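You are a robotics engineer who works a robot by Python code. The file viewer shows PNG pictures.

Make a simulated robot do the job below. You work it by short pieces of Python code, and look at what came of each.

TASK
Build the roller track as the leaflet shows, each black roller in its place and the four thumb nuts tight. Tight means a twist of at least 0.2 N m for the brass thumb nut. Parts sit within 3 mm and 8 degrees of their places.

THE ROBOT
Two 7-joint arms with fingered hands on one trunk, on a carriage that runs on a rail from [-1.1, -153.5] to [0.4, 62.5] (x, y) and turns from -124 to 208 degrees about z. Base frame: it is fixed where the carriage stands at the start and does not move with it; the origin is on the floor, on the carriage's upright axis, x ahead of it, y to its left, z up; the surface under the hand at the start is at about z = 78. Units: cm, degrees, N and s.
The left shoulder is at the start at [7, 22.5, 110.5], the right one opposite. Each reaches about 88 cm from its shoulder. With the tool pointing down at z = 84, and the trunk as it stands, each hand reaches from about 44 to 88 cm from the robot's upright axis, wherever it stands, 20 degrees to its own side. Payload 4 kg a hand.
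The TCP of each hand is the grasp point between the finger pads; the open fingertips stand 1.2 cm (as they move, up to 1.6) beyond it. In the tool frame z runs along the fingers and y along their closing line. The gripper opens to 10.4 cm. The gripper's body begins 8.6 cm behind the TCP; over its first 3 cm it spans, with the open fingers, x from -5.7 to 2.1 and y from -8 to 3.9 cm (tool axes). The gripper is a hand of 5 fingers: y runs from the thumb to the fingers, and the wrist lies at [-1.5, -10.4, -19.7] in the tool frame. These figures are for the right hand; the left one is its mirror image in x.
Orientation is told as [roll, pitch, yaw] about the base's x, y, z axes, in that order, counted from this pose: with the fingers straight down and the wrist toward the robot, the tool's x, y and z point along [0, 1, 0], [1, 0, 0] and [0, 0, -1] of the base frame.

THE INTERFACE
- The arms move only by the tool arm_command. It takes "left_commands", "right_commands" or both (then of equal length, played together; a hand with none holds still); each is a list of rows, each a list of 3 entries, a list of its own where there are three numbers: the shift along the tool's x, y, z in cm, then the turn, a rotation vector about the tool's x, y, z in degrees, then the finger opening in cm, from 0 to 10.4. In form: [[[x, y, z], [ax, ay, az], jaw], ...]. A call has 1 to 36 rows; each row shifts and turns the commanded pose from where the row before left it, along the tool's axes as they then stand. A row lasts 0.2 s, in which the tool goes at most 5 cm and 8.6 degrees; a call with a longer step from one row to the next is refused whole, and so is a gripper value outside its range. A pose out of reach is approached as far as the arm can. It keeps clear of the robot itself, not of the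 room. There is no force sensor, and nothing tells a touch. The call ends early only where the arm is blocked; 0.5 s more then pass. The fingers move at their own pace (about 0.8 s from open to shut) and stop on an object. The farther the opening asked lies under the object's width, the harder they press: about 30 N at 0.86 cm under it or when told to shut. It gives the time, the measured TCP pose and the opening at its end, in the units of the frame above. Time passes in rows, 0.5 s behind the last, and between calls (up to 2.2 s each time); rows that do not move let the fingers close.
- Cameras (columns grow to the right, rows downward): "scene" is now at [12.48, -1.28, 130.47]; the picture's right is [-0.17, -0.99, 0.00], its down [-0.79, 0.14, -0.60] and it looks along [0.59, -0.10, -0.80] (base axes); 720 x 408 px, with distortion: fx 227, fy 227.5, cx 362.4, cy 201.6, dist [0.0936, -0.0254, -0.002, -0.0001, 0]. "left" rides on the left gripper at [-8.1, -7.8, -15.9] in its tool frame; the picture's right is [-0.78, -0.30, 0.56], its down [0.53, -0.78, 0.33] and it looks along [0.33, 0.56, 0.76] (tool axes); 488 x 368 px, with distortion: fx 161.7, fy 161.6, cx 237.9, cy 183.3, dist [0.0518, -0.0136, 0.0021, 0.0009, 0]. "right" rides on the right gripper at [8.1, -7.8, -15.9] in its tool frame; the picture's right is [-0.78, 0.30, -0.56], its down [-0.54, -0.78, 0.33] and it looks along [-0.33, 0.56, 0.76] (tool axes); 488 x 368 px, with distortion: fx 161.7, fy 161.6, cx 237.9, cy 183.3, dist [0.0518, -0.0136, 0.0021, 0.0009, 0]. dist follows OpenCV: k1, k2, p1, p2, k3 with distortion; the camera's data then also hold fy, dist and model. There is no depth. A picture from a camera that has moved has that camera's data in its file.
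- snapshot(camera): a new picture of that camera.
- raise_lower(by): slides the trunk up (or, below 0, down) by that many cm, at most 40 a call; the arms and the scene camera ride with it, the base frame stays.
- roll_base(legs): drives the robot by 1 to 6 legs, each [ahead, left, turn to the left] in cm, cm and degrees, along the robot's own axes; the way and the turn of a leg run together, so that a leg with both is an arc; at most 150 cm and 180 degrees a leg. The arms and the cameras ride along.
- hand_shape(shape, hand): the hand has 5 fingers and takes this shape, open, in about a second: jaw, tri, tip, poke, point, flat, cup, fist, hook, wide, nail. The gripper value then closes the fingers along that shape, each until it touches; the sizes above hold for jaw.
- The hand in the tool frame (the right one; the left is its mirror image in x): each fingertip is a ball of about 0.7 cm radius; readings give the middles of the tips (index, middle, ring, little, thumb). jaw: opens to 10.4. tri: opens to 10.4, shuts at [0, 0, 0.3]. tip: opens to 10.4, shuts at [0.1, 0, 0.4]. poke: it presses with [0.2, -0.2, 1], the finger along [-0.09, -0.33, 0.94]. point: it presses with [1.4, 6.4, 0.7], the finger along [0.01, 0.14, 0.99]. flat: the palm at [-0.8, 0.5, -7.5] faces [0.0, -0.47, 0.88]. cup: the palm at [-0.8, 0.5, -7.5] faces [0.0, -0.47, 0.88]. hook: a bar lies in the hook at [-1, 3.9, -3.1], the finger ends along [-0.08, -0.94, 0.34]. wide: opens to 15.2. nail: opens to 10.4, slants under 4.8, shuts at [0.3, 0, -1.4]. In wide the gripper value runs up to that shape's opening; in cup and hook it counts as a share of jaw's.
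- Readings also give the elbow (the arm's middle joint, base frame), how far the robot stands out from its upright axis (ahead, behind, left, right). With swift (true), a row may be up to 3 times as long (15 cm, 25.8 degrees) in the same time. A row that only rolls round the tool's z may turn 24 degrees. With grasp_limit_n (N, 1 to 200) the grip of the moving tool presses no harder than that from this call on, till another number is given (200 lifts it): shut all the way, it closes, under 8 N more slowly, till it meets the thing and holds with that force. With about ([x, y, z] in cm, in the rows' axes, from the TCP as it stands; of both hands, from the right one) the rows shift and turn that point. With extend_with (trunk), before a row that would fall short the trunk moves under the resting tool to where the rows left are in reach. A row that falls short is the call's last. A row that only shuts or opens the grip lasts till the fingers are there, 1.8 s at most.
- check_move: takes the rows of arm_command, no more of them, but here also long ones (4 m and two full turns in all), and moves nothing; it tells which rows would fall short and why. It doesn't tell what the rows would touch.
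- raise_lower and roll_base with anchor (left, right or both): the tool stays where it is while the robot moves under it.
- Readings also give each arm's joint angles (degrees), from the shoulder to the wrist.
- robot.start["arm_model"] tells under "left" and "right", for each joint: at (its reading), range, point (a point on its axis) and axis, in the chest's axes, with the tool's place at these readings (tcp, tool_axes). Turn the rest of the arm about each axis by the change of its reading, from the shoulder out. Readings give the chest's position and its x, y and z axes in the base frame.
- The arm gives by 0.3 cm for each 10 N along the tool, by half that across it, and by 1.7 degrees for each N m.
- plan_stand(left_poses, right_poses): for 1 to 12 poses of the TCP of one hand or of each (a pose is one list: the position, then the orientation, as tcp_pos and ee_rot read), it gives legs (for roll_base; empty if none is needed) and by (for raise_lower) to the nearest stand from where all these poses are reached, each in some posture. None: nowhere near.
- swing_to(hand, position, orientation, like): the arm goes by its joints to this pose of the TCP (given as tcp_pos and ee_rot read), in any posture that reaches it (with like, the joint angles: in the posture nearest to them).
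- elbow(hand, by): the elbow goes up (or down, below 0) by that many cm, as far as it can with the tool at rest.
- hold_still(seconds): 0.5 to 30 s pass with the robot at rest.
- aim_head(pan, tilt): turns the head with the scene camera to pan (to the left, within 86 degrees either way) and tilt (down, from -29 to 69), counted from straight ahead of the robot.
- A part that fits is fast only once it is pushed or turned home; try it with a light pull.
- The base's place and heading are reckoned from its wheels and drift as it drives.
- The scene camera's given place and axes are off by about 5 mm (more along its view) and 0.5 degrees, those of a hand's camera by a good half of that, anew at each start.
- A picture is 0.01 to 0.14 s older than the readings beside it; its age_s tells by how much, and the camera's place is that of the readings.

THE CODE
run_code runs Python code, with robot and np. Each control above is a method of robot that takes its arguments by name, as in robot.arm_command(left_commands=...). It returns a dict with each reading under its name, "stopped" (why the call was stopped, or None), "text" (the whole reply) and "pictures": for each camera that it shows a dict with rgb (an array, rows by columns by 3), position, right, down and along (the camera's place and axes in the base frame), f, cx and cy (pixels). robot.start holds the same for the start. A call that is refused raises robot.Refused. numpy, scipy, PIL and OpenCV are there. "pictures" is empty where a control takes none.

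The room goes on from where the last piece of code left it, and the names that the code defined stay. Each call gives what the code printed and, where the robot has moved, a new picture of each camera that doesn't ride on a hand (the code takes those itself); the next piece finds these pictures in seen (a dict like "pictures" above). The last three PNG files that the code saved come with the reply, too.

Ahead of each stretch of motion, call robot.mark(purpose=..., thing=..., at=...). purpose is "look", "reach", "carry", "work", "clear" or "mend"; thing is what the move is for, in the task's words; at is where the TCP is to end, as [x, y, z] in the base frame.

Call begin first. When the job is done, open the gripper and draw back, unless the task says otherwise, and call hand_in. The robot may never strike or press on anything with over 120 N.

Request:
begin()

```text
The code runs in /workdir/runs/start0.
clock: 0.0
left_tcp_pos: [50.67, 24.12, 108.78]
left_ee_rot: [0.0, 0.0, -0.1]
left_grip_width: 10.35
left_shape: jaw
left_fingertips: [[-0.63, 5.77, 0.23], [1.08, 5.86, 0.39], [2.85, 6.01, -0.02], [4.39, 5.69, -1.88], [0.07, -5.85, 0.16]]
left_joint angles: [74.2, 45.8, -33.3, 117.2, 63.4, -115.2, 47.6]
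left_elbow: [30.92, 46.15, 105.38]
right_tcp_pos: [52.55, -25.01, 111.35]
right_ee_rot: [0.0, 0.0, 0.0]
right_grip_width: 10.37
right_shape: jaw
right_fingertips: [[0.58, 5.9, 0.24], [-1.1, 5.9, 0.31], [-2.83, 5.89, 0.05], [-4.32, 5.65, -1.89], [-0.07, -5.89, 0.18]]
right_joint angles: [86.1, 50.2, -45.4, 110.7, -110.4, 108.0, -132.8]
right_elbow: [29.74, -47.76, 110.17]
trunk travel left (down, up): [-60.0, 34.0]
robot x, y, heading: [-0.06, 0.06, -0.1]
stands out: [60.1, 22.8, 84.6, 175.6]
chest position: [0.03, 0.08, 110.51]
chest axes: [[1.0, 0.0, 0.0], [0.0, 1.0, 0.0], [0.0, 0.0, 1.0]]
head pan, tilt: [-9.7, 53.4]
at 0 s; pictures: scene
```

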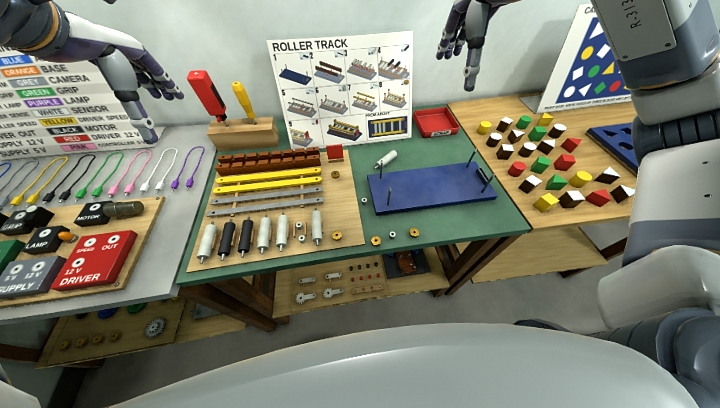

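```python
import cv2, json
from PIL import Image
print(robot.start.keys())
print(robot.start['arm_model'])
p=robot.start['pictures']['scene']
print({k:v for k,v in p.items() if k!='rgb'})
def save(img,name,crop=None,s=1):
    a=img
    if crop: a=a[crop[1]:crop[3],crop[0]:crop[2]]
    a=cv2.resize(a,None,fx=s,fy=s,interpolation=cv2.INTER_CUBIC)
    Image.fromarray(a).save(name)
save(p['rgb'],'a.png',(255,20,425,160),7)
r=robot.snapshot(camera='left'); save(r['pictures']['left']['rgb'],'l.png',None,2)
r=robot.snapshot(camera='right'); save(r['pictures']['right']['rgb'],'r.png',None,2)
print(r['text'])
```

```text
dict_keys(['stopped', 'text', 'clock', 'left_tcp_pos', 'left_ee_rot', 'left_grip_width', 'left_shape', 'left_fingertips', 'left_joint angles', 'left_elbow', 'right_tcp_pos', 'right_ee_rot', 'right_grip_width', 'right_shape', 'right_fingertips', 'right_joint angles', 'right_elbow', 'trunk travel left (down, up)', 'robot x, y, heading', 'stands out', 'chest position', 'chest axes', 'head pan, tilt', 'pictures', 'arm_model'])
{'left': {'at': [74.24, 45.8, -33.27, 117.21, 63.38, -115.17, 47.56], 'range': [[-66.0, 170.0], [-23.0, 147.0], [-147.0, 147.0], [2.0, 144.0], [-164.0, 164.0], [-115.0, 115.0], [-172.0, 172.0]], 'point': [[7.0, 15.5, 0.0], [7.0, 22.5, 0.0], [13.84, 29.81, -1.93], [31.02, 46.11, -5.04], [35.14, 40.19, 2.5], [40.19, 25.66, 17.89], [43.5, 25.66, 13.5]], 'axis': [[0.0, -1.0, 0.0], [0.2716, 0.0, 0.9624], [-0.671, -0.7169, 0.1893], [0.4278, -0.5829, -0.6908], [-0.2319, 0.6679, -0.7072], [-0.5894, -0.6748, -0.4442], [-0.6018, 0.0, 0.7986]], 'slides': [False, False, False, False, False, False, False], 'tcp': [50.63, 24.16, -1.84], 'tool_axes': [[-0.0001, 1.0, 0.0], [1.0, 0.0001, 0.0], [0.0, 0.0, -1.0]]}, 'right': {'at': [86.1, 50.22, -45.43, 110.7, -110.36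, 107.99, -132.79], 'range': [[-66.0, 170.0], [-23.0, 147.0], [-147.0, 147.0], [2.0, 144.0], [-164.0, 164.0], [-115.0, 115.0], [-172.0, 172.0]], 'point': [[7.0, -15.5, 0.0], [7.0, -22.5, 0.0], [13.51, -30.34, -0.44], [29.89, -47.72, -0.15], [34.88, -41.69, 6.74], [42.06, -26.5, 20.57], [45.37, -26.5, 16.18]], 'axis': [[0.0, -1.0, 0.0], [-0.0679, 0.0, -0.9977], [0.6384, -0.7685, -0.0435], [-0.4897, -0.4491, 0.7474], [0.3299, 0.698, 0.6356], [-0.5863, 0.6792, -0.4416], [0.6018, 0.0003, -0.7986]], 'slides': [False, False, False, False, False, False, False], 'tcp': [52.51, -24.99, 0.85], 'tool_axes': [[-0.0003, 1.0, 0.0001], [1.0, 0.0003, 0.0], [0.0, 0.0001, -1.0]]}}
{'position': array([ 12.48,  -1.28, 130.47]), 'right': array([-0.1693, -0.9856,  0.    ]), 'down': array([-0.7916,  0.136 , -0.5957]), 'along': array([ 0.5871, -0.1009, -0.8032]), 'f': 227.0, 'cx': 362.4, 'cy': 201.6, 'fy': 227.5, 'dist': array([ 0.0936, -0.0254, -0.002 , -0.0001,  0.    ]), 'model': 'radial', 'age_s': 0.044}
taken
at 0 s; pictures: a.png, l.png, r.png
```

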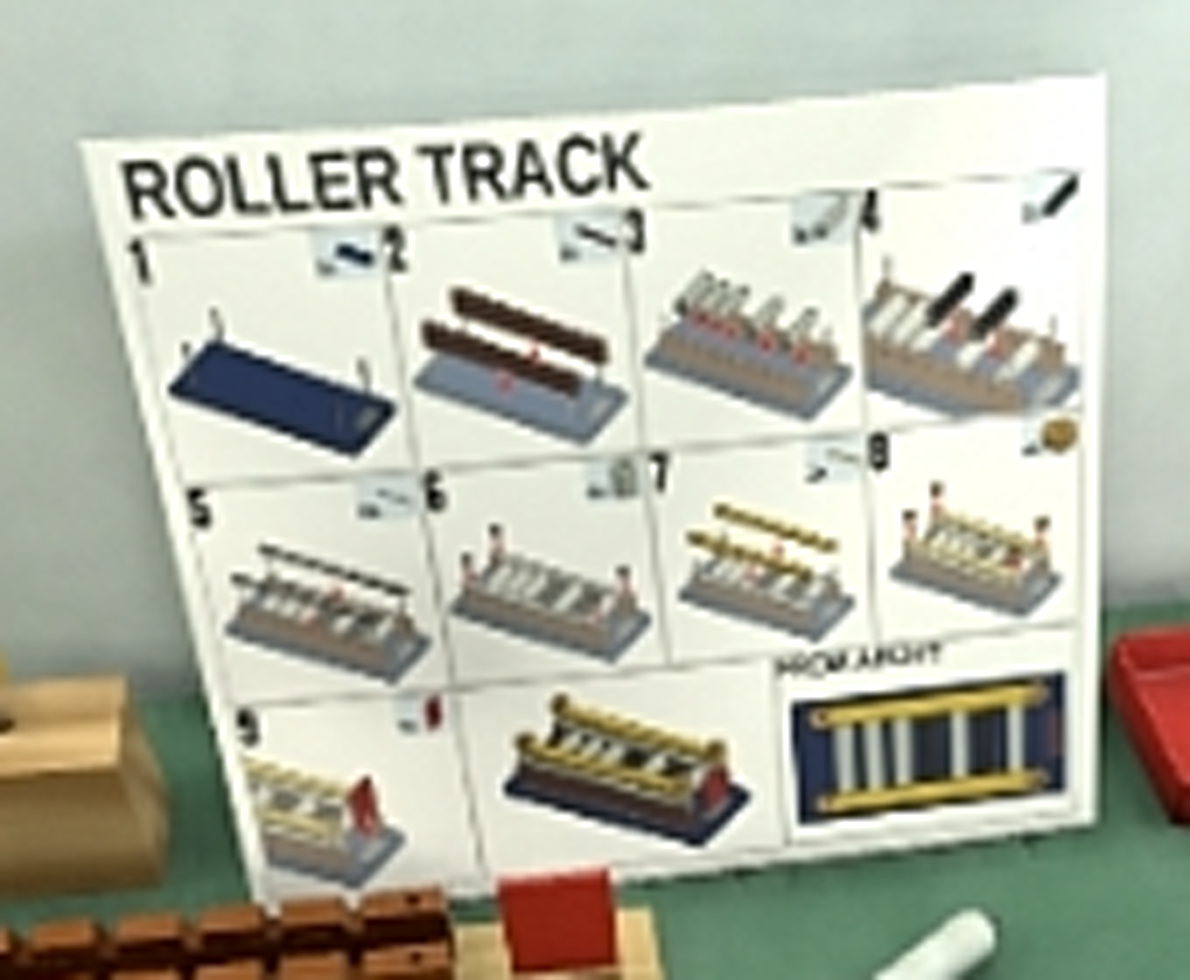

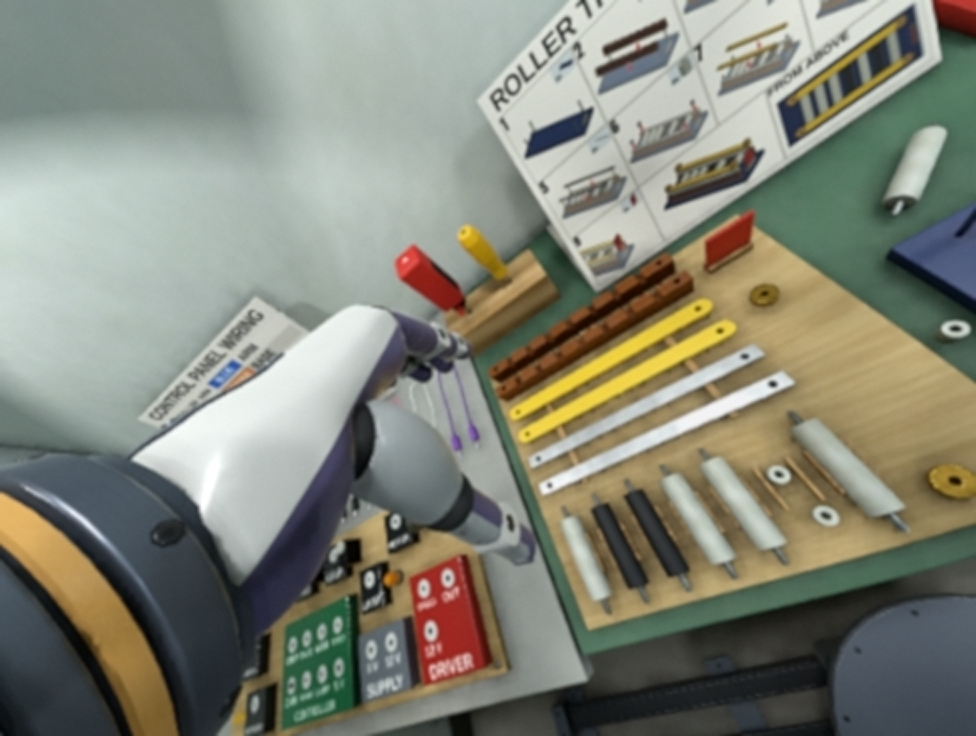

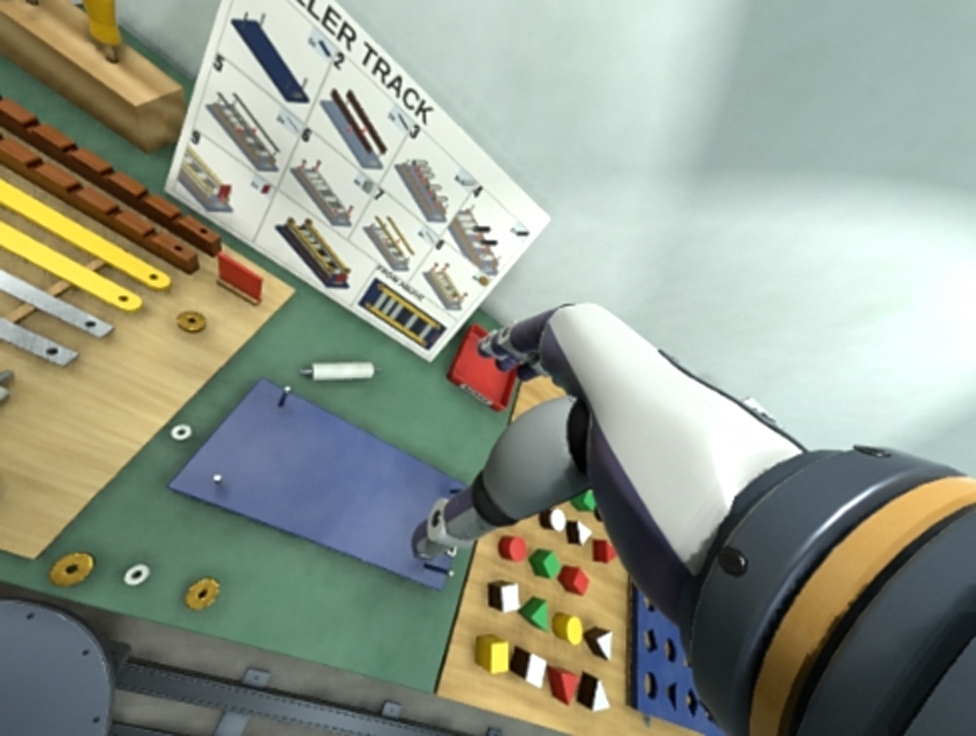

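```python
S0=robot.snapshot(camera='scene')['pictures']['scene']
L0=robot.snapshot(camera='left')['pictures']['left']
R0=robot.snapshot(camera='right')['pictures']['right']
save(S0['rgb'],'a.png',(180,135,370,280),7)
save(S0['rgb'],'b.png',(345,100,535,260),7)
for q in (L0,R0): print({k:v for k,v in q.items() if k!='rgb'})
save(L0['rgb'],'c.png',(230,0,488,330),4)
```

```text
{'position': array([ 42.89,  16.1 , 124.51]), 'right': array([-0.2968, -0.7758, -0.5569]), 'down': array([-0.777 ,  0.5352, -0.3314]), 'along': array([ 0.5551,  0.3343, -0.7617]), 'f': 161.7, 'cx': 237.9, 'cy': 183.3, 'fy': 161.6, 'dist': array([ 0.0518, -0.0136,  0.0021,  0.0009,  0.    ]), 'model': 'radial', 'age_s': 0.033}
{'position': array([ 44.65, -16.82, 127.18]), 'right': array([ 0.2962, -0.7762,  0.5566]), 'down': array([-0.7768, -0.5348, -0.3325]), 'along': array([ 0.5558, -0.334 , -0.7614]), 'f': 161.7, 'cx': 237.9, 'cy': 183.3, 'fy': 161.6, 'dist': array([ 0.0518, -0.0136,  0.0021,  0.0009,  0.    ]), 'model': 'radial', 'age_s': 0.025}
at 0 s; pictures: a.png, b.png, c.png
```

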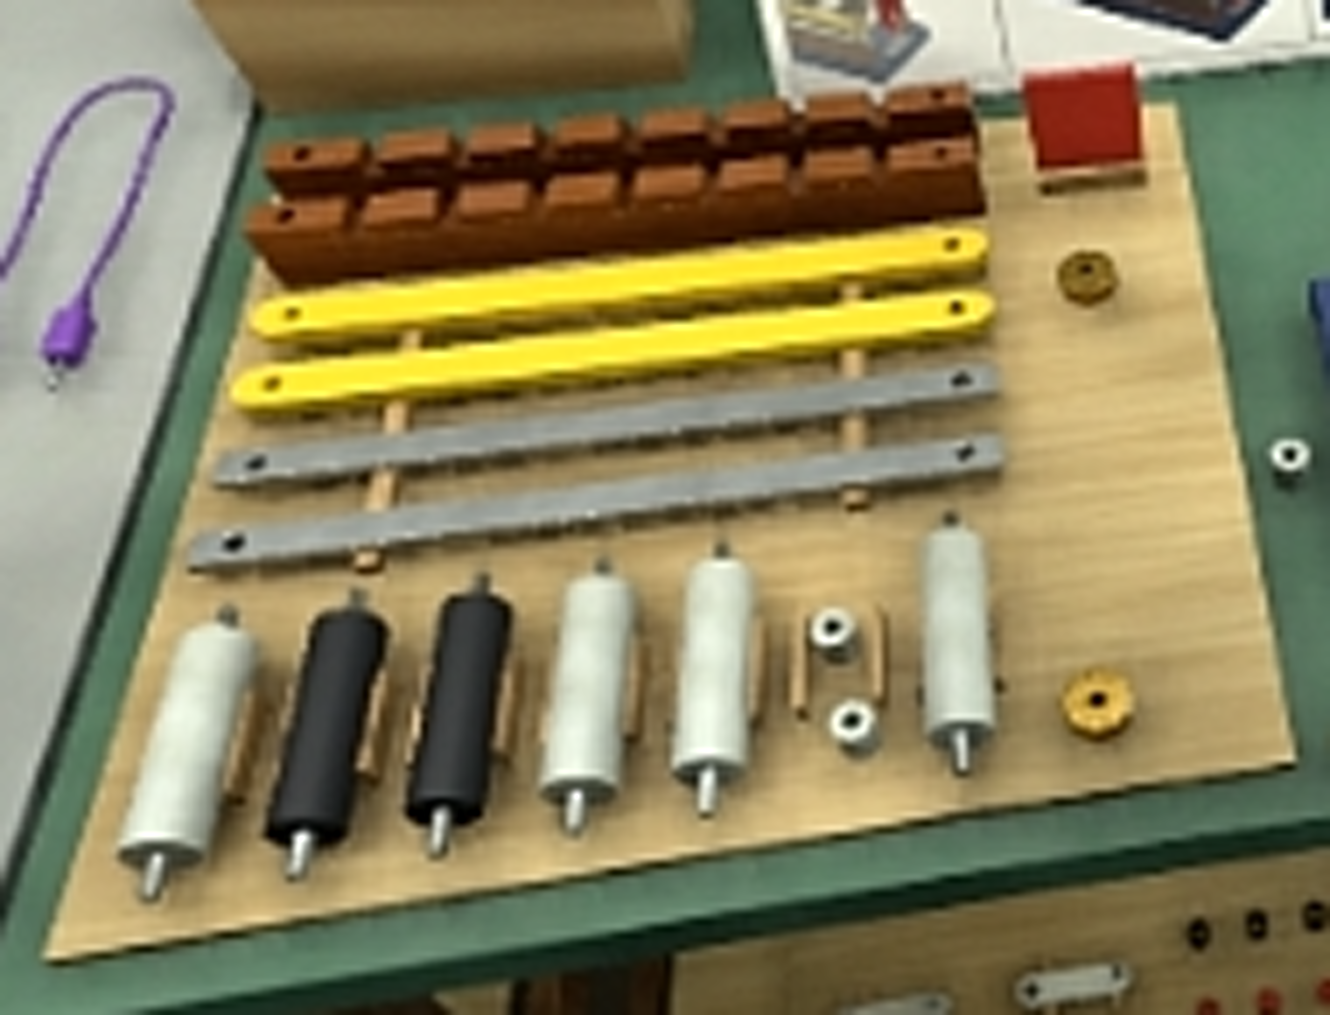

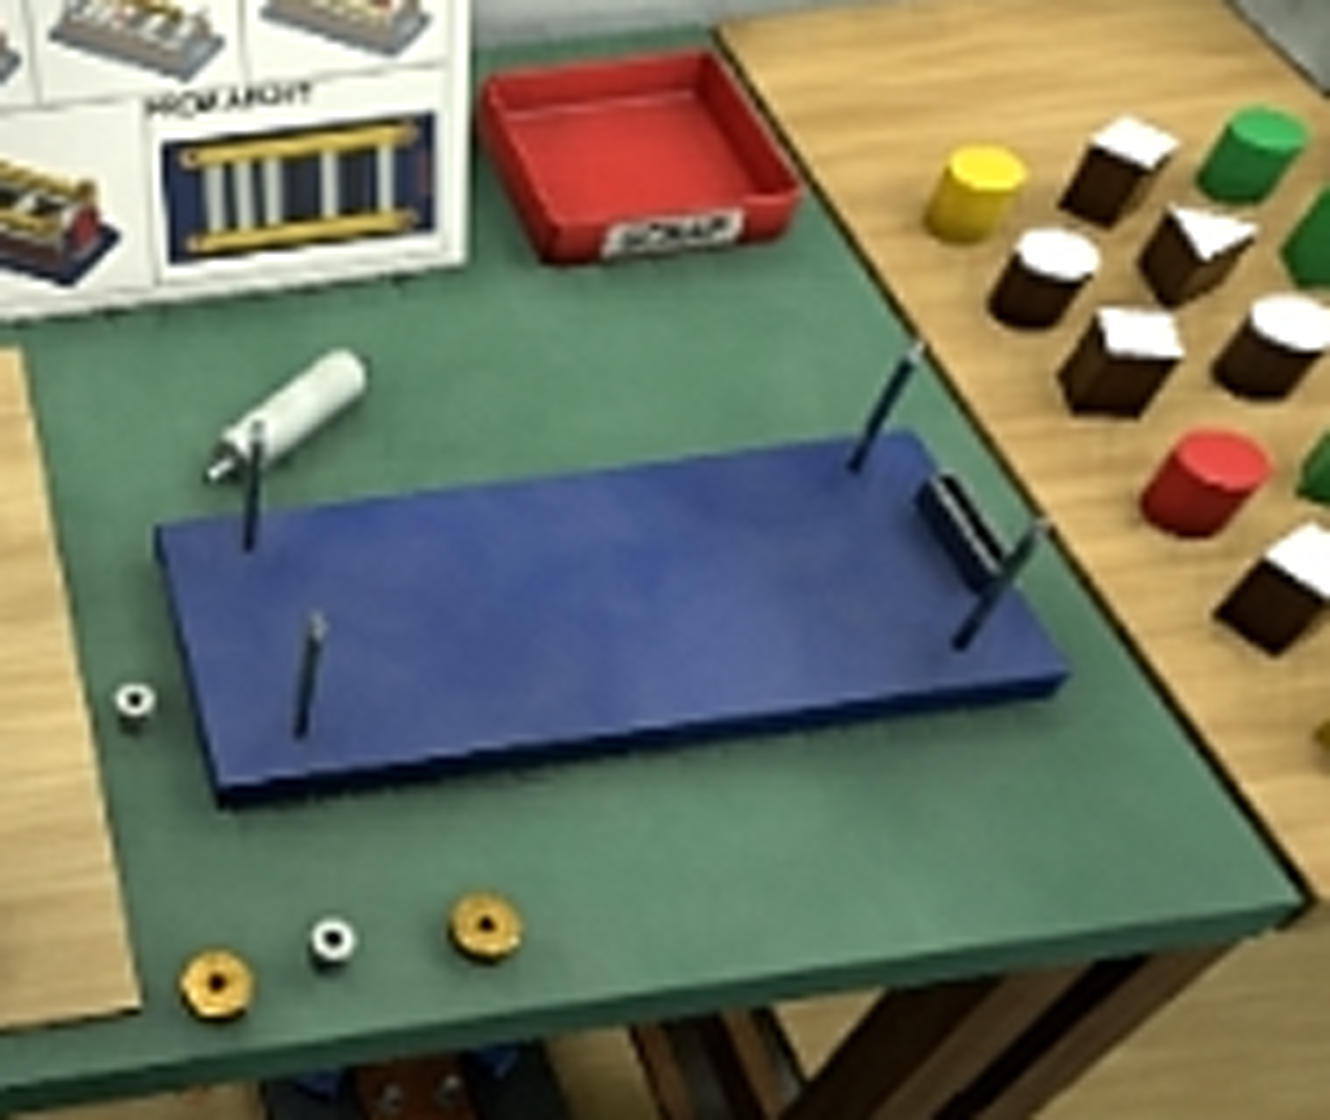

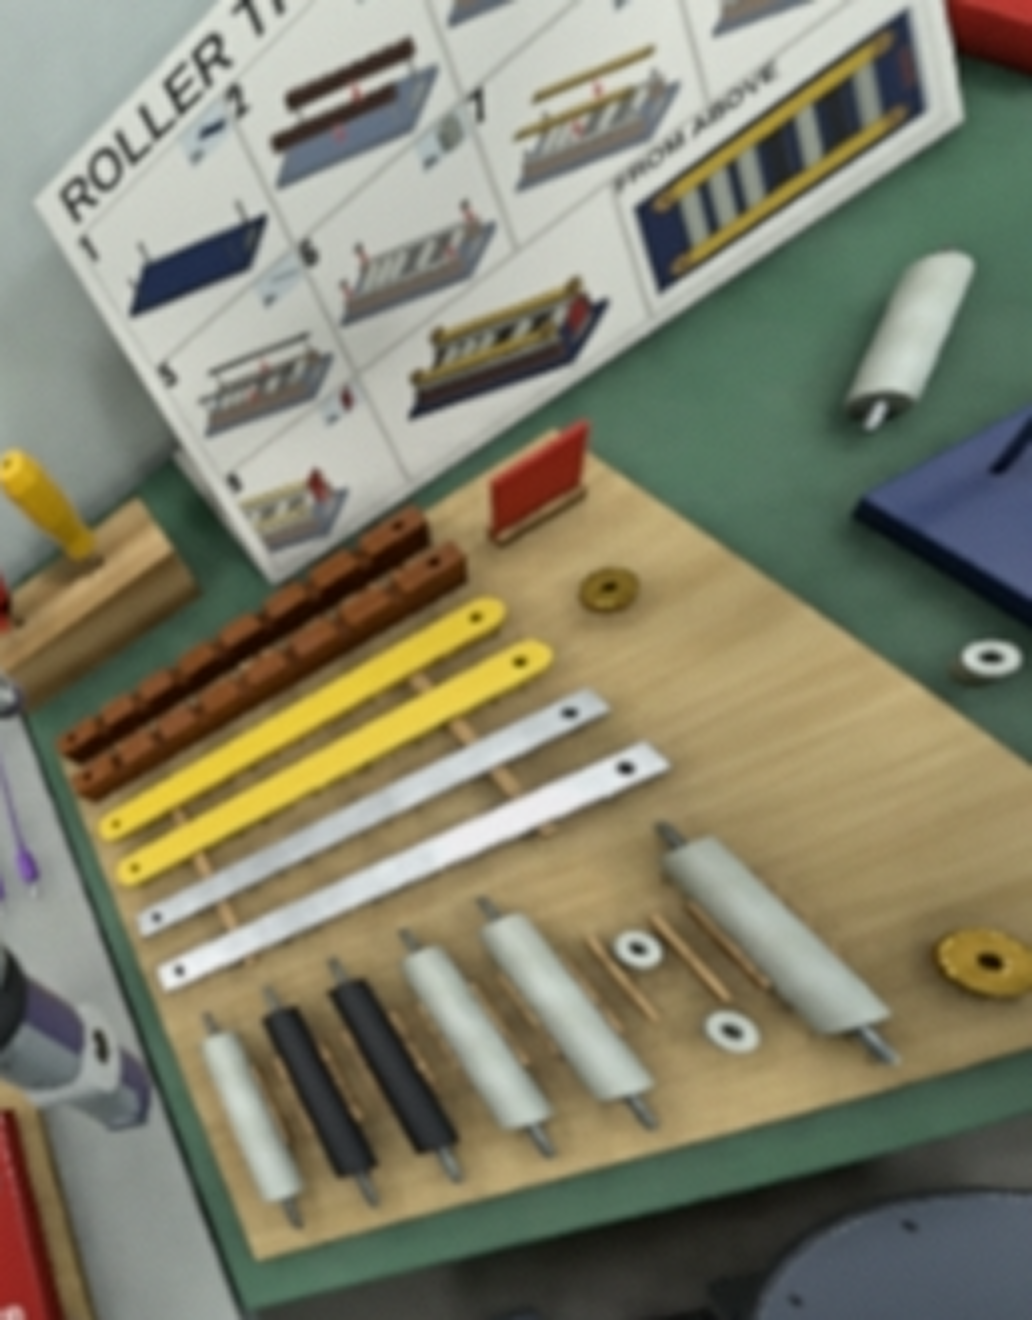

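```python
from scipy.spatial.transform import Rotation as Rot
from scipy.optimize import least_squares
np.set_printoptions(precision=2,suppress=True,linewidth=160)
def camR(c): 
    M=np.array([c['right'],c['down'],c['along']],float)
    u,_,vt=np.linalg.svd(M); return u@vt
def Kof(c): return np.array([[c['f'],0,c['cx']],[0,c.get('fy',c['f']),c['cy']],[0,0,1.]])
def proj(c,P):
    P=np.asarray(P,float); sh=P.shape[:-1]
    Q=(P.reshape(-1,3)-c['position'])@camR(c).T
    x=Q[:,0]/Q[:,2]; y=Q[:,1]/Q[:,2]
    k1,k2,p1,p2,k3=c['dist']; r2=x*x+y*y
    r2c=np.minimum(r2,4.2)
    g=1+k1*r2c+k2*r2c**2+k3*r2c**3
    xd=x*g+2*p1*x*y+p2*(r2+2*x*x); yd=y*g+p1*(r2+2*y*y)+2*p2*x*y
    uv=np.stack([c['f']*xd+c['cx'],c['fy']*yd+c['cy']],-1)
    uv[Q[:,2]<=0.1]=-1e4
    return uv.reshape(sh+(2,))
def ray(c,uv):
    uv=np.asarray(uv,float)
    xd=(uv[0]-c['cx'])/c['f']; yd=(uv[1]-c['cy'])/c['fy']
    k1,k2,p1,p2,k3=c['dist']; x,y=xd,yd
    for i in range(50):
        r2=x*x+y*y; g=1+k1*r2+k2*r2**2
        x=(xd-2*p1*x*y-p2*(r2+2*x*x))/g; y=(yd-p1*(r2+2*y*y)-2*p2*x*y)/g
    d=camR(c).T@np.array([x,y,1]); return d/np.linalg.norm(d)
def onz(c,uv,z):
    d=ray(c,uv); return c['position']+d*(z-c['position'][2])/d[2]
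def tri(obs):
    A=np.zeros((3,3));b=np.zeros(3)
    for c,uv in obs:
        d=ray(c,uv);M=np.eye(3)-np.outer(d,d);A+=M;b+=M@c['position']
    P=np.linalg.solve(A,b)
    return P,[np.round(proj(c,P)-np.array(uv),1) for c,uv in obs]
def avg(cam,n=6):
    ps=[robot.snapshot(camera=cam)['pictures'][cam] for i in range(n)]
    c=dict(ps[-1]); c['rgb']=np.mean([q['rgb'].astype(np.float32) for q in ps],0).round().astype(np.uint8); return c
def plane(c,o,eu,ev,nu,nv):
    U,V=np.meshgrid(np.arange(nu),np.arange(nv))
    P=np.asarray(o)+U[...,None]*np.asarray(eu)+V[...,None]*np.asarray(ev)
    uv=proj(c,P).astype(np.float32)
    return cv2.remap(c['rgb'],uv[...,0],uv[...,1],cv2.INTER_CUBIC)
def top(c,z,x0,x1,y0,y1,ppc=20,grid=5,name=None):
    im=plane(c,[x1,y1,z],[0,-1/ppc,0],[-1/ppc,0,0],int((y1-y0)*ppc),int((x1-x0)*ppc)).copy()
    if grid:
        ov=im.copy()
        for x in np.arange(np.ceil(x0/grid)*grid,x1,grid):
            v=int(round((x1-x)*ppc)); cv2.line(ov,(0,v),(im.shape[1],v),(0,255,255),1)
        for y in np.arange(np.ceil(y0/grid)*grid,y1,grid):
            u=int(round((y1-y)*ppc)); cv2.line(ov,(u,0),(u,im.shape[0]),(0,255,255),1)
        im=cv2.addWeighted(im,0.65,ov,0.35,0)
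        for x in np.arange(np.ceil(x0/grid)*grid,x1,grid):
            cv2.putText(im,'%g'%x,(2,int(round((x1-x)*ppc))-2),0,0.45,(255,0,255),1)
        for y in np.arange(np.ceil(y0/grid)*grid,y1,grid):
            cv2.putText(im,'%g'%y,(int(round((y1-y)*ppc))+2,12),0,0.45,(255,0,255),1)
    if name: Image.fromarray(im).save(name)
    return im
S0=avg('scene');L0=avg('left');R0=avg('right')
top(S0,78,28,80,-45,35,18,5,'a.png');top(L0,78,28,80,-45,35,18,5,'b.png');top(R0,78,28,80,-45,35,18,5,'c.png');
```

```text
at 0 s; pictures: a.png, b.png, c.png
```

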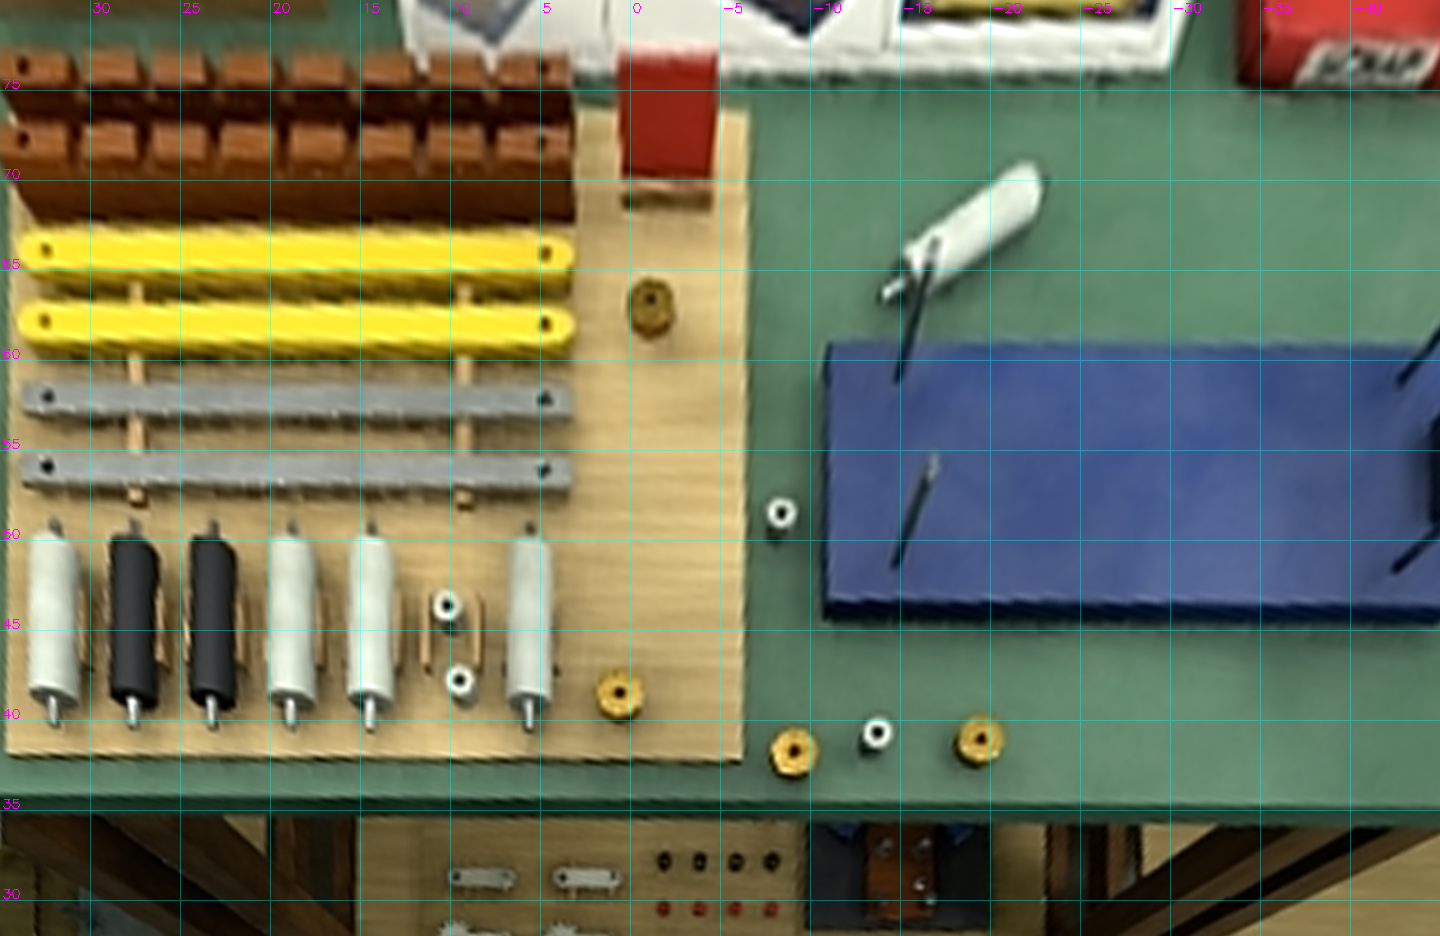

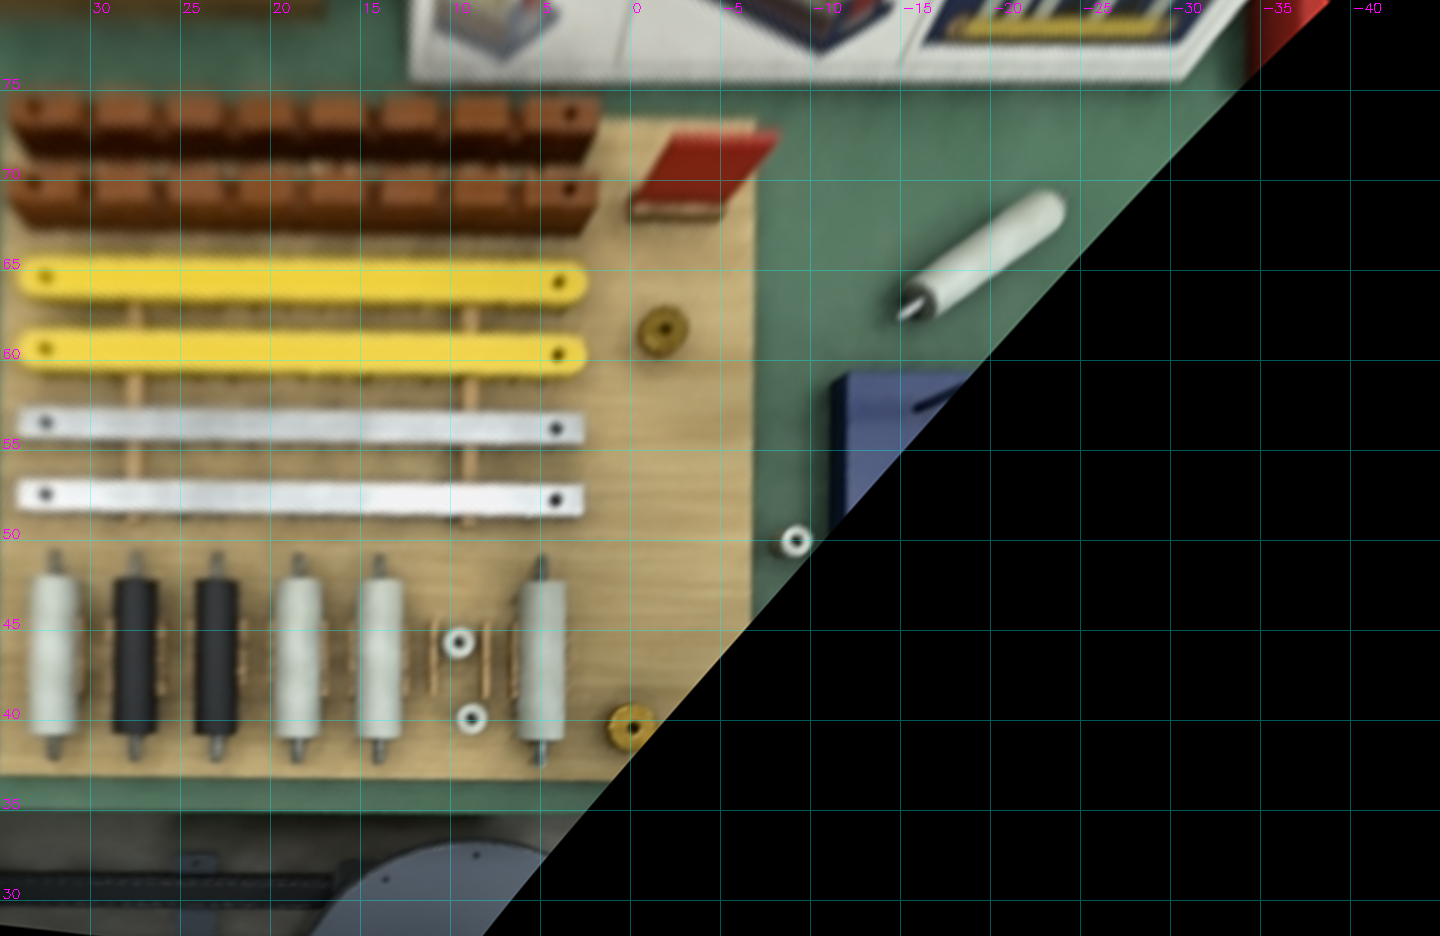

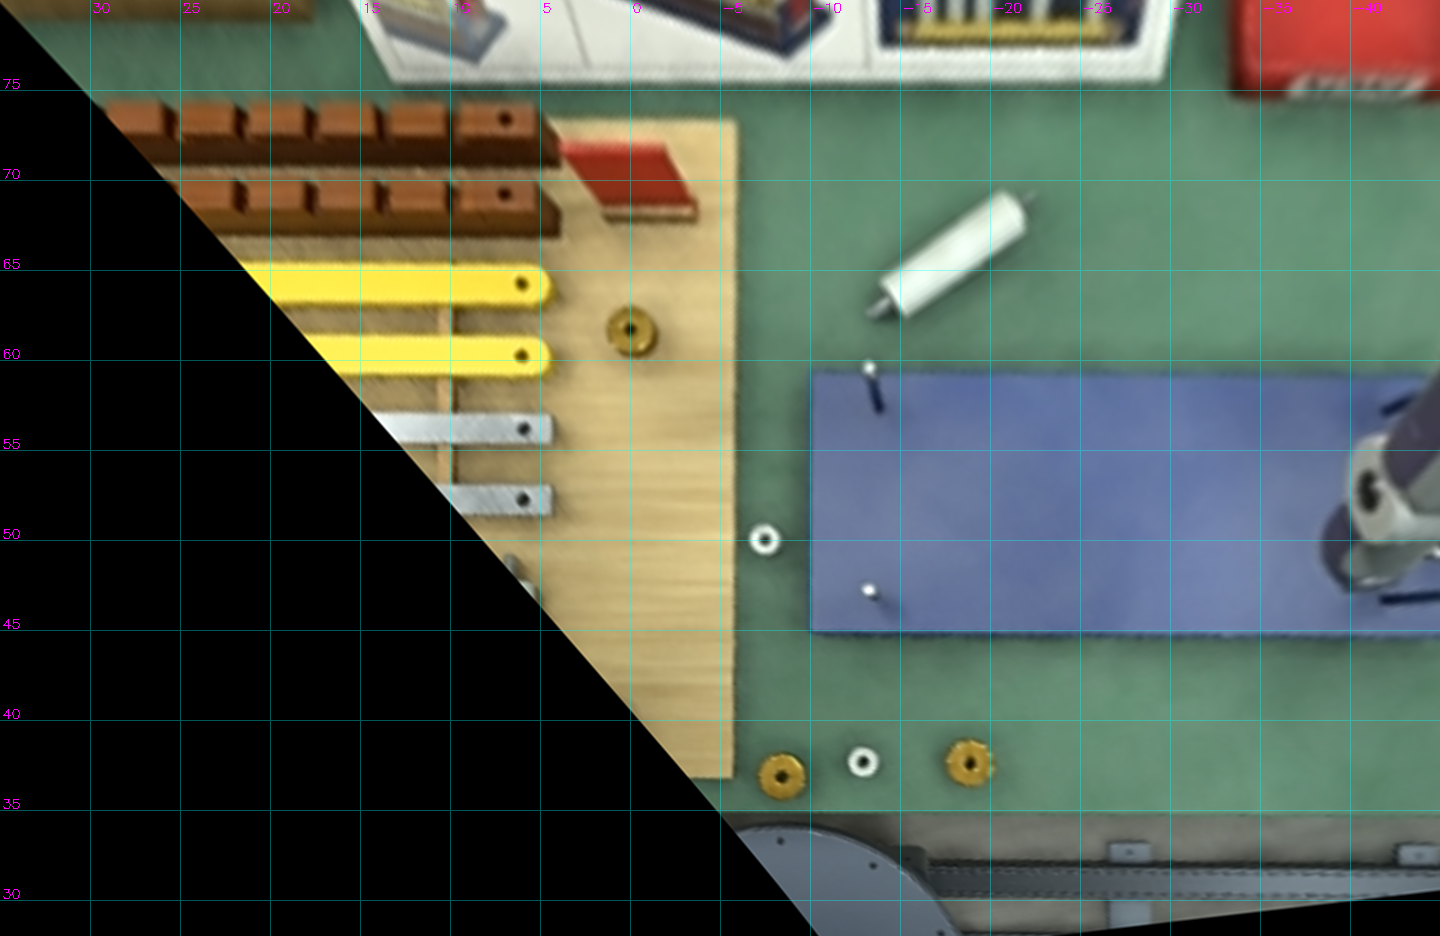

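```python
TL,e=tri([(S0,(266.5,40)),(L0,(238.6,50)),]);print(TL,e)
TR,e=tri([(S0,(413,30.5)),(R0,(275.5,109))]);print(TR,e)
BL=np.array([75.5,12.4,78.2]);BR=np.array([75.5,-29.9,78.2])
TLm=np.array([(TL[0]+TR[0])/2,12.4,(TL[2]+TR[2])/2])
n=1400
eu=(BR-BL)/n; hh=np.linalg.norm(BL-TLm); nv=int(hh/42.3*n); ev=(BL-TLm)/nv
for c,nm in ((S0,'a'),(L0,'b'),(R0,'c')):
    Image.fromarray(plane(c,TLm,eu,ev,n,nv)).save(nm+'.png')
```

```text
[ 90.83  12.07 104.19] [array([-0. , -0.7]), array([0.2, 0.8])]
[ 90.96 -29.73 104.21] [array([-0.5, -0.4]), array([0.1, 0.7])]
at 0 s; pictures: a.png, b.png, c.png
```

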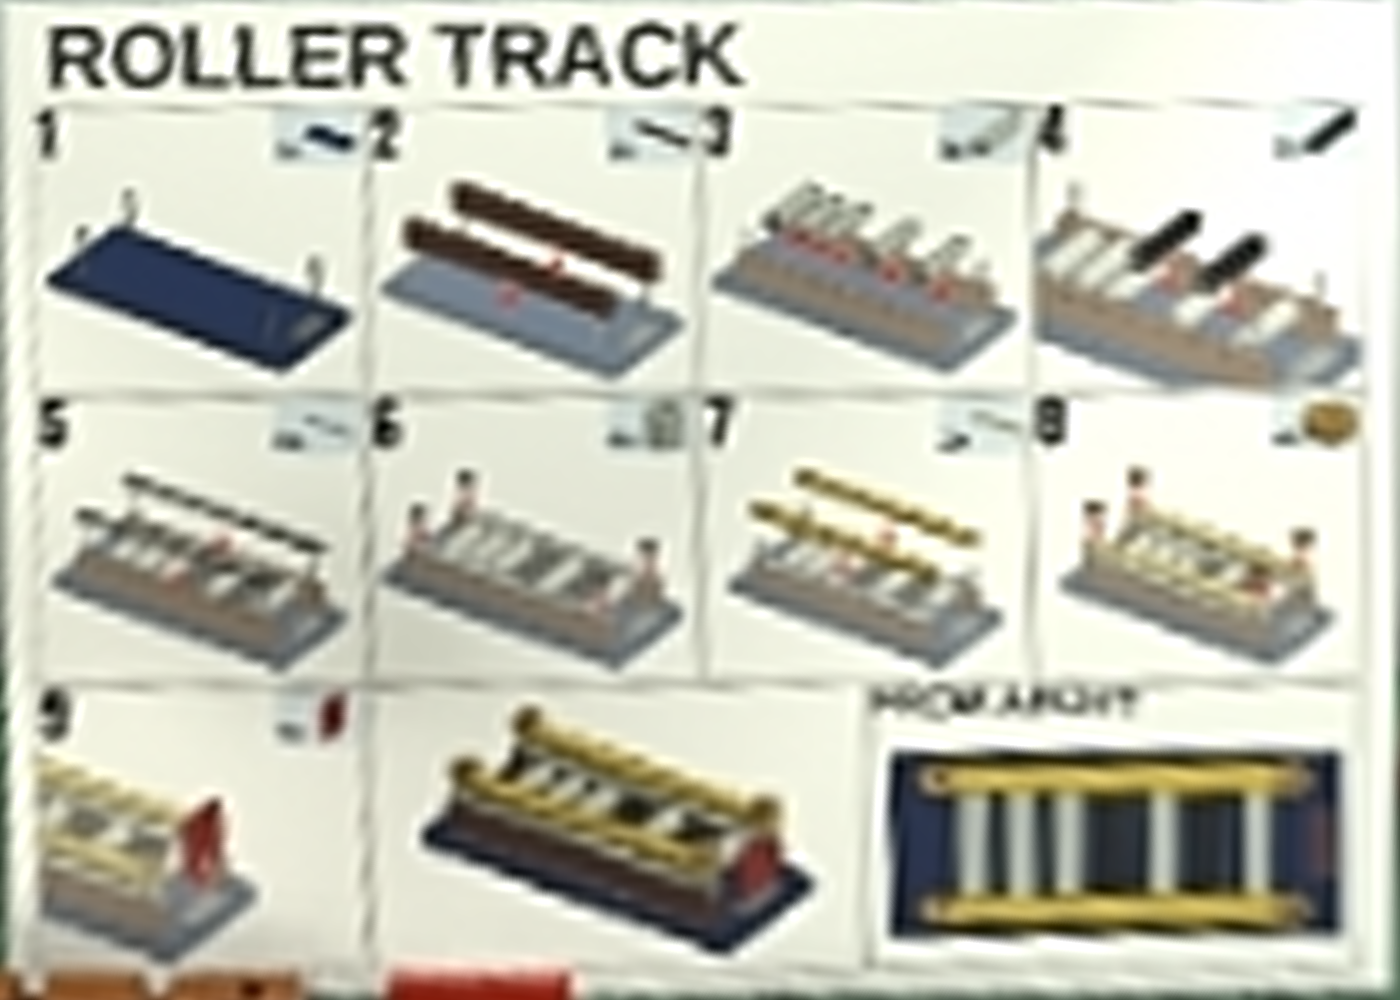

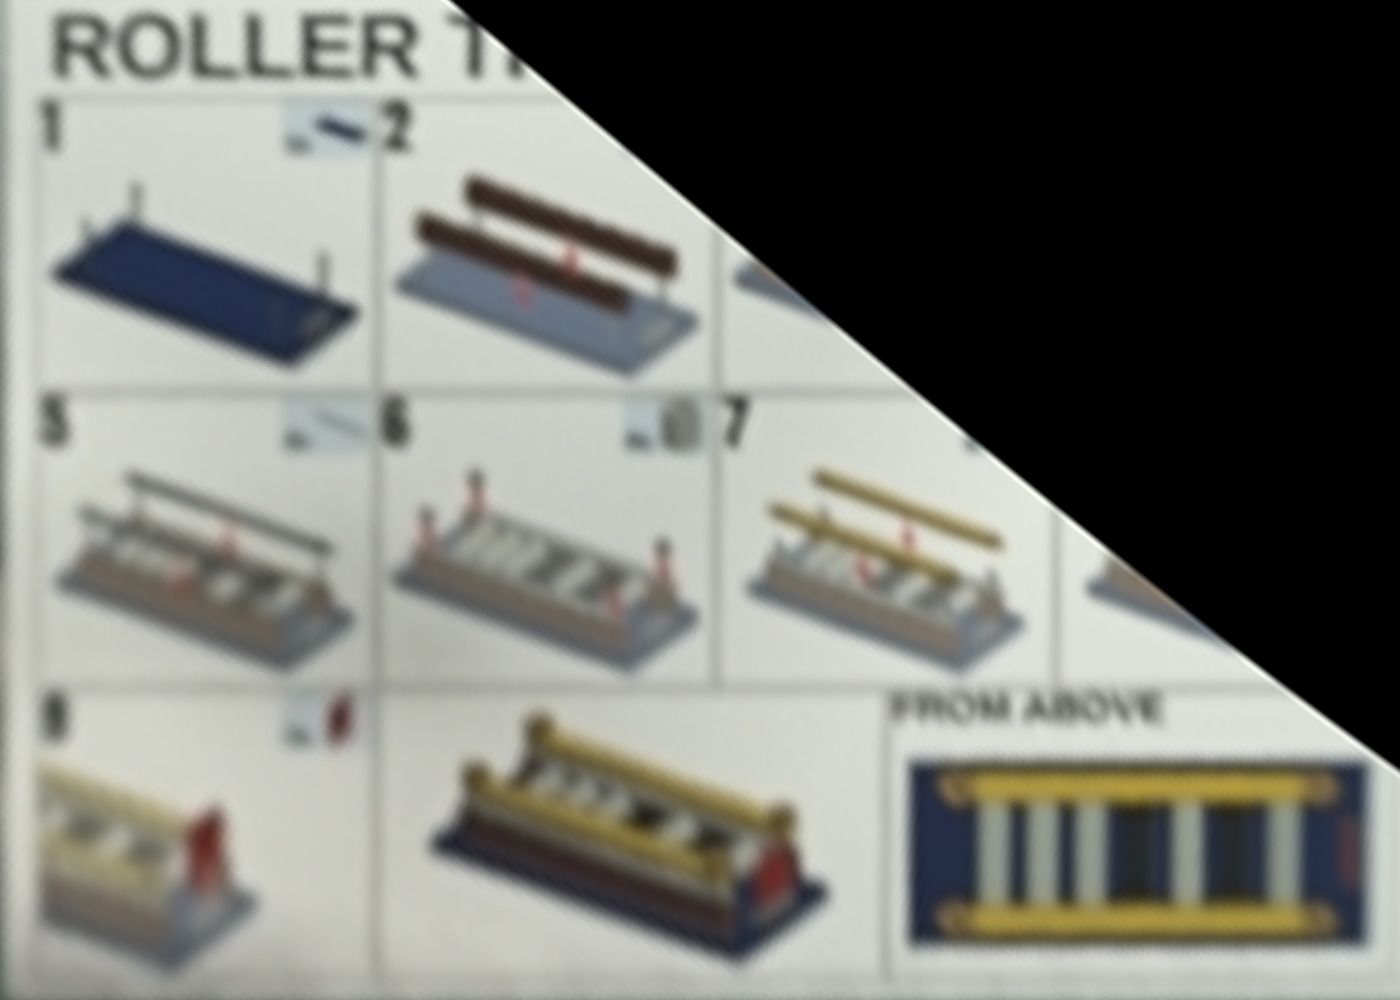

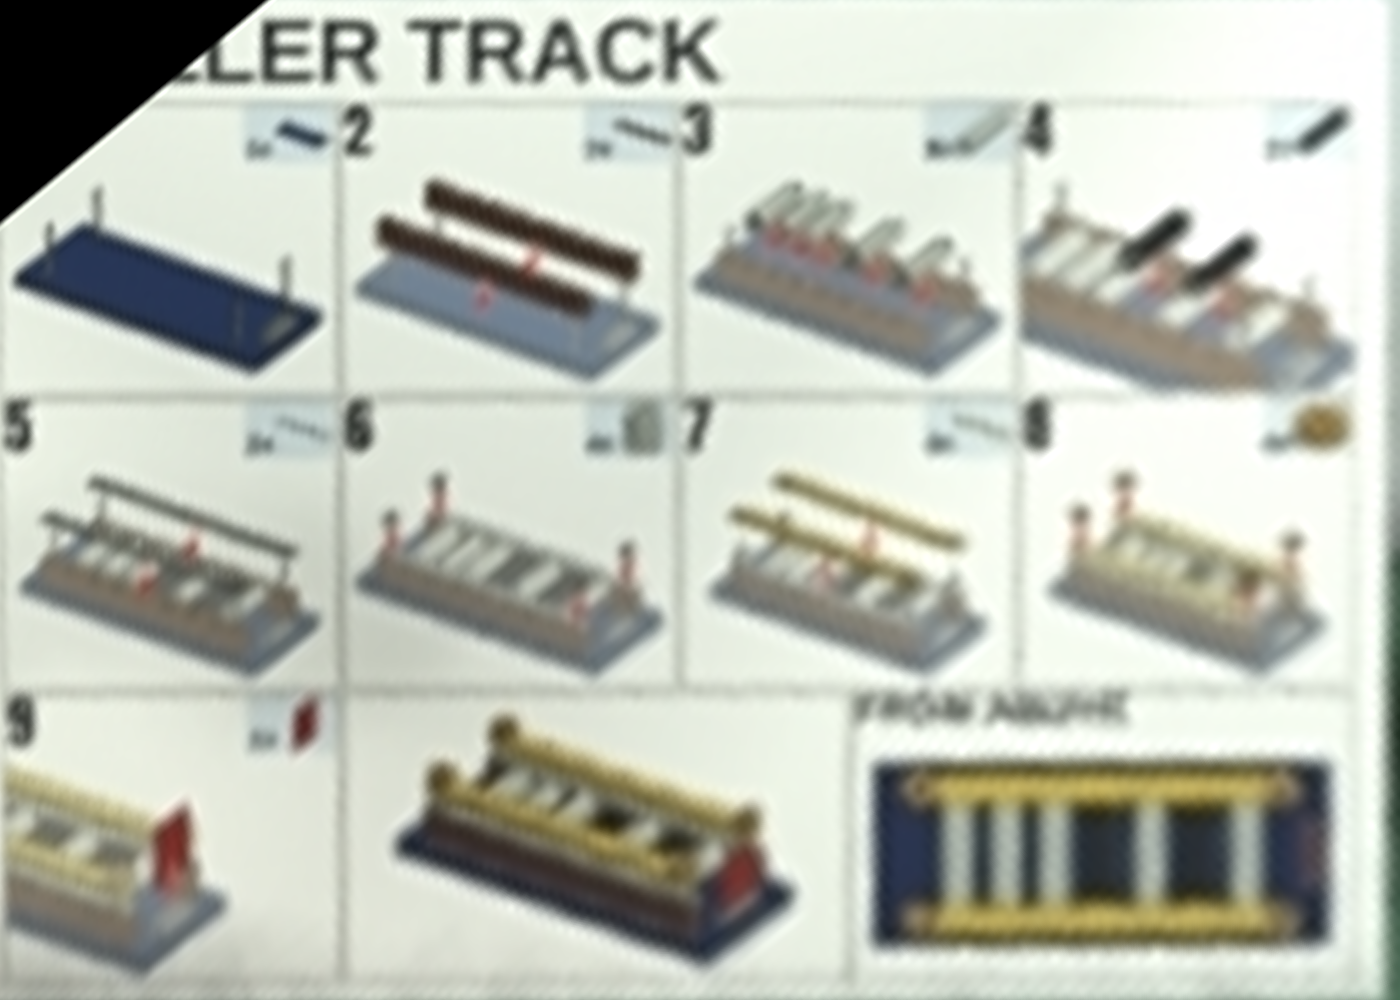

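```python
import time
def crops(items,name,half=12,s=10,cols=6):
    tiles=[]
    for it in items:
        c,P=it[0],it[1]
        uv=proj(c,P) if len(P)==3 else np.array(P,float)
        M=np.array([[1/s,0,uv[0]-half],[0,1/s,uv[1]-half]])
        t=cv2.warpAffine(c['rgb'],M,(2*half*s,2*half*s),flags=cv2.INTER_CUBIC|cv2.WARP_INVERSE_MAP).copy()
        m=half*s
        for a,b in (((m-14,m),(m-5,m)),((m+5,m),(m+14,m)),((m,m-14),(m,m-5)),((m,m+5),(m,m+14))): cv2.line(t,a,b,(255,0,255),1)
        cv2.putText(t,'%s %.1f,%.1f'%(it[2] if len(it)>2 else '',uv[0],uv[1]),(2,12),0,0.42,(0,255,255),1)
        tiles.append(t)
    while len(tiles)%cols: tiles.append(np.zeros_like(tiles[0]))
    Image.fromarray(np.vstack([np.hstack(tiles[i:i+cols]) for i in range(0,len(tiles),cols)])).save(name)
def blob(c,uv,sig=1.0,dark=True,rad=3,sig2=None):
    g=c['rgb'].astype(np.float32).mean(2) if c['rgb'].ndim==3 else c['rgb']
    s=8;half=rad+8
    M=np.array([[1/s,0,uv[0]-half],[0,1/s,uv[1]-half]])
    t=cv2.warpAffine(g,M,(2*half*s+1,2*half*s+1),flags=cv2.INTER_CUBIC|cv2.WARP_INVERSE_MAP,borderMode=cv2.BORDER_REPLICATE)
    d=cv2.GaussianBlur(t,(0,0),sig*s)-cv2.GaussianBlur(t,(0,0),(sig2 or 1.6*sig)*s)
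    if not dark: d=-d
    yy,xx=np.mgrid[:d.shape[0],:d.shape[1]]
    d[(xx-half*s)**2+(yy-half*s)**2>(rad*s)**2]=1e9
    v,u=np.unravel_index(np.argmin(d),d.shape)
    return np.array([uv[0]-half+u/s,uv[1]-half+v/s])
def pix(c,xy): return proj(c,[xy[0],xy[1],78])
# apparent positions on z=78 in the three top views
def T(u,v): return (80-v/18,35-u/18)
F={'st1R':{'S':T(545,470),'L':T(556,500),'R':T(523,499)},'st2R':{'S':T(545,399),'L':T(556,428),'R':T(524,429)},
'g1R':{'S':T(545,324),'L':T(558,355),'R':T(521,356)},'g2R':{'S':T(545,254),'L':T(559,282),'R':T(521,284)},
'r1R':{'S':T(542,142),'L':T(569,189),'R':T(505,195)},'r2R':{'S':T(544,68),'L':T(570,113),'R':T(505,119)},
'st1L':{'S':T(47,467),'L':T(45,494)},'st2L':{'S':T(48,397),'L':T(45,423)},'g1L':{'S':T(45,320),'L':T(45,349)},'g2L':{'S':T(45,250),'L':T(45,277)},
'r1L':{'S':T(23,139),'L':T(33,184)},'r2L':{'S':T(23,67),'L':T(33,106)},
'n1':{'S':T(650,299),'L':T(665,329),'R':T(630,329)},'n2':{'S':T(620,692),'L':T(633,728)},'n3':{'S':T(794,751),'R':T(781,777)},'n4':{'S':T(981,739),'R':T(970,764)},
'sp1':{'S':T(447,605),'L':T(459,642)},'sp2':{'S':T(459,680),'L':T(471,718)},'sp3':{'S':T(781,513),'L':T(796,541),'R':T(765,539)},'sp4':{'S':T(877,733),'R':T(863,762)}}
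C0={'S':S0,'L':L0,'R':R0}
O0={};items=[]
for k,d in F.items():
    O0[k]={a:blob(C0[a],pix(C0[a],xy),0.9,True,2) for a,xy in d.items()}
    P,e=tri([(C0[a],uv) for a,uv in O0[k].items()]);print(k,P,e)
    items+=[(C0[a],uv,k+a) for a,uv in O0[k].items()]
crops(items,'a.png',9,10,8)
items=[]
for P in ([46.6,-14,79.4],[56.8,-14,79.4],[46.6,-41.3,79.4],[56.8,-41.3,79.4]):
    for c in (S0,R0):
        items.append((c,np.array(P)+[0,0,3]))
crops(items,'b.png',20,8,4)
```

```text
st1R [51.85  4.67 80.46] [array([-0.6,  0.3]), array([ 0.2, -0.8]), array([0. , 0.4])]
st2R [55.56  4.64 80.55] [array([-0.6,  0.3]), array([ 0.4, -0.7]), array([0.2, 0.3])]
g1R [59.32  4.61 80.81] [array([-0.7,  0.2]), array([ 0.4, -0.6]), array([0.4, 0.4])]
g2R [63.08  4.6  80.83] [array([-0.7,  0. ]), array([ 0.4, -0.3]), array([0.5, 0.4])]
r1R [66.87  4.59 82.61] [array([-0.7, -0.3]), array([ 0.2, -0.1]), array([0.6, 0.7])]
r2R [70.57  4.51 82.79] [array([-0.7, -0. ]), array([ 0.3, -0.3]), array([0.5, 0.5])]
st1L [52.24 31.33 80.26] [array([-1.8,  0.5]), array([ 0.9, -1.1])]
st2L [56.09 31.37 80.12] [array([-1.6,  0.5]), array([ 0.8, -1. ])]
g1L [59.91 31.37 80.29] [array([-1.4,  0.4]), array([ 0.7, -0.9])]
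g2L [63.84 31.43 80.09] [array([-1.3,  0.4]), array([ 0.6, -0.9])]
r1L [67.9  31.59 81.69] [array([-1.1,  0.4]), array([ 0.5, -0.8])]
r2L [71.88 31.55 81.65] [array([-0.9,  0.4]), array([ 0.4, -0.7])]
n1 [60.68 -1.   81.  ] [array([-0.4,  0.7]), array([ 0.5, -1.1]), array([-0.1, -0.2])]
n2 [39.8   0.62 80.92] [array([-0.5,  0.5]), array([ 0.6, -0.9])]
n3 [37.13 -8.74 80.36] [array([-0.1, -0. ]), array([0.1, 0.1])]
n4 [ 37.87 -18.76  80.12] [array([0.1, 0. ]), array([-0.1, -0.1])]
sp1 [44.37  9.72 80.96] [array([-0.8,  0.6]), array([ 0.7, -1.1])]
sp2 [40.41  9.09 81.01] [array([-0.9,  0.6]), array([ 0.8, -1.2])]
sp3 [49.7  -7.98 80.44] [array([-0.3,  0.1]), array([-0.1, -0.6]), array([-0. ,  0.4])]
sp4 [ 38.09 -13.16  80.46] [array([0., 0.]), array([-0., -0.])]
at 0 s; pictures: a.png, b.png
```

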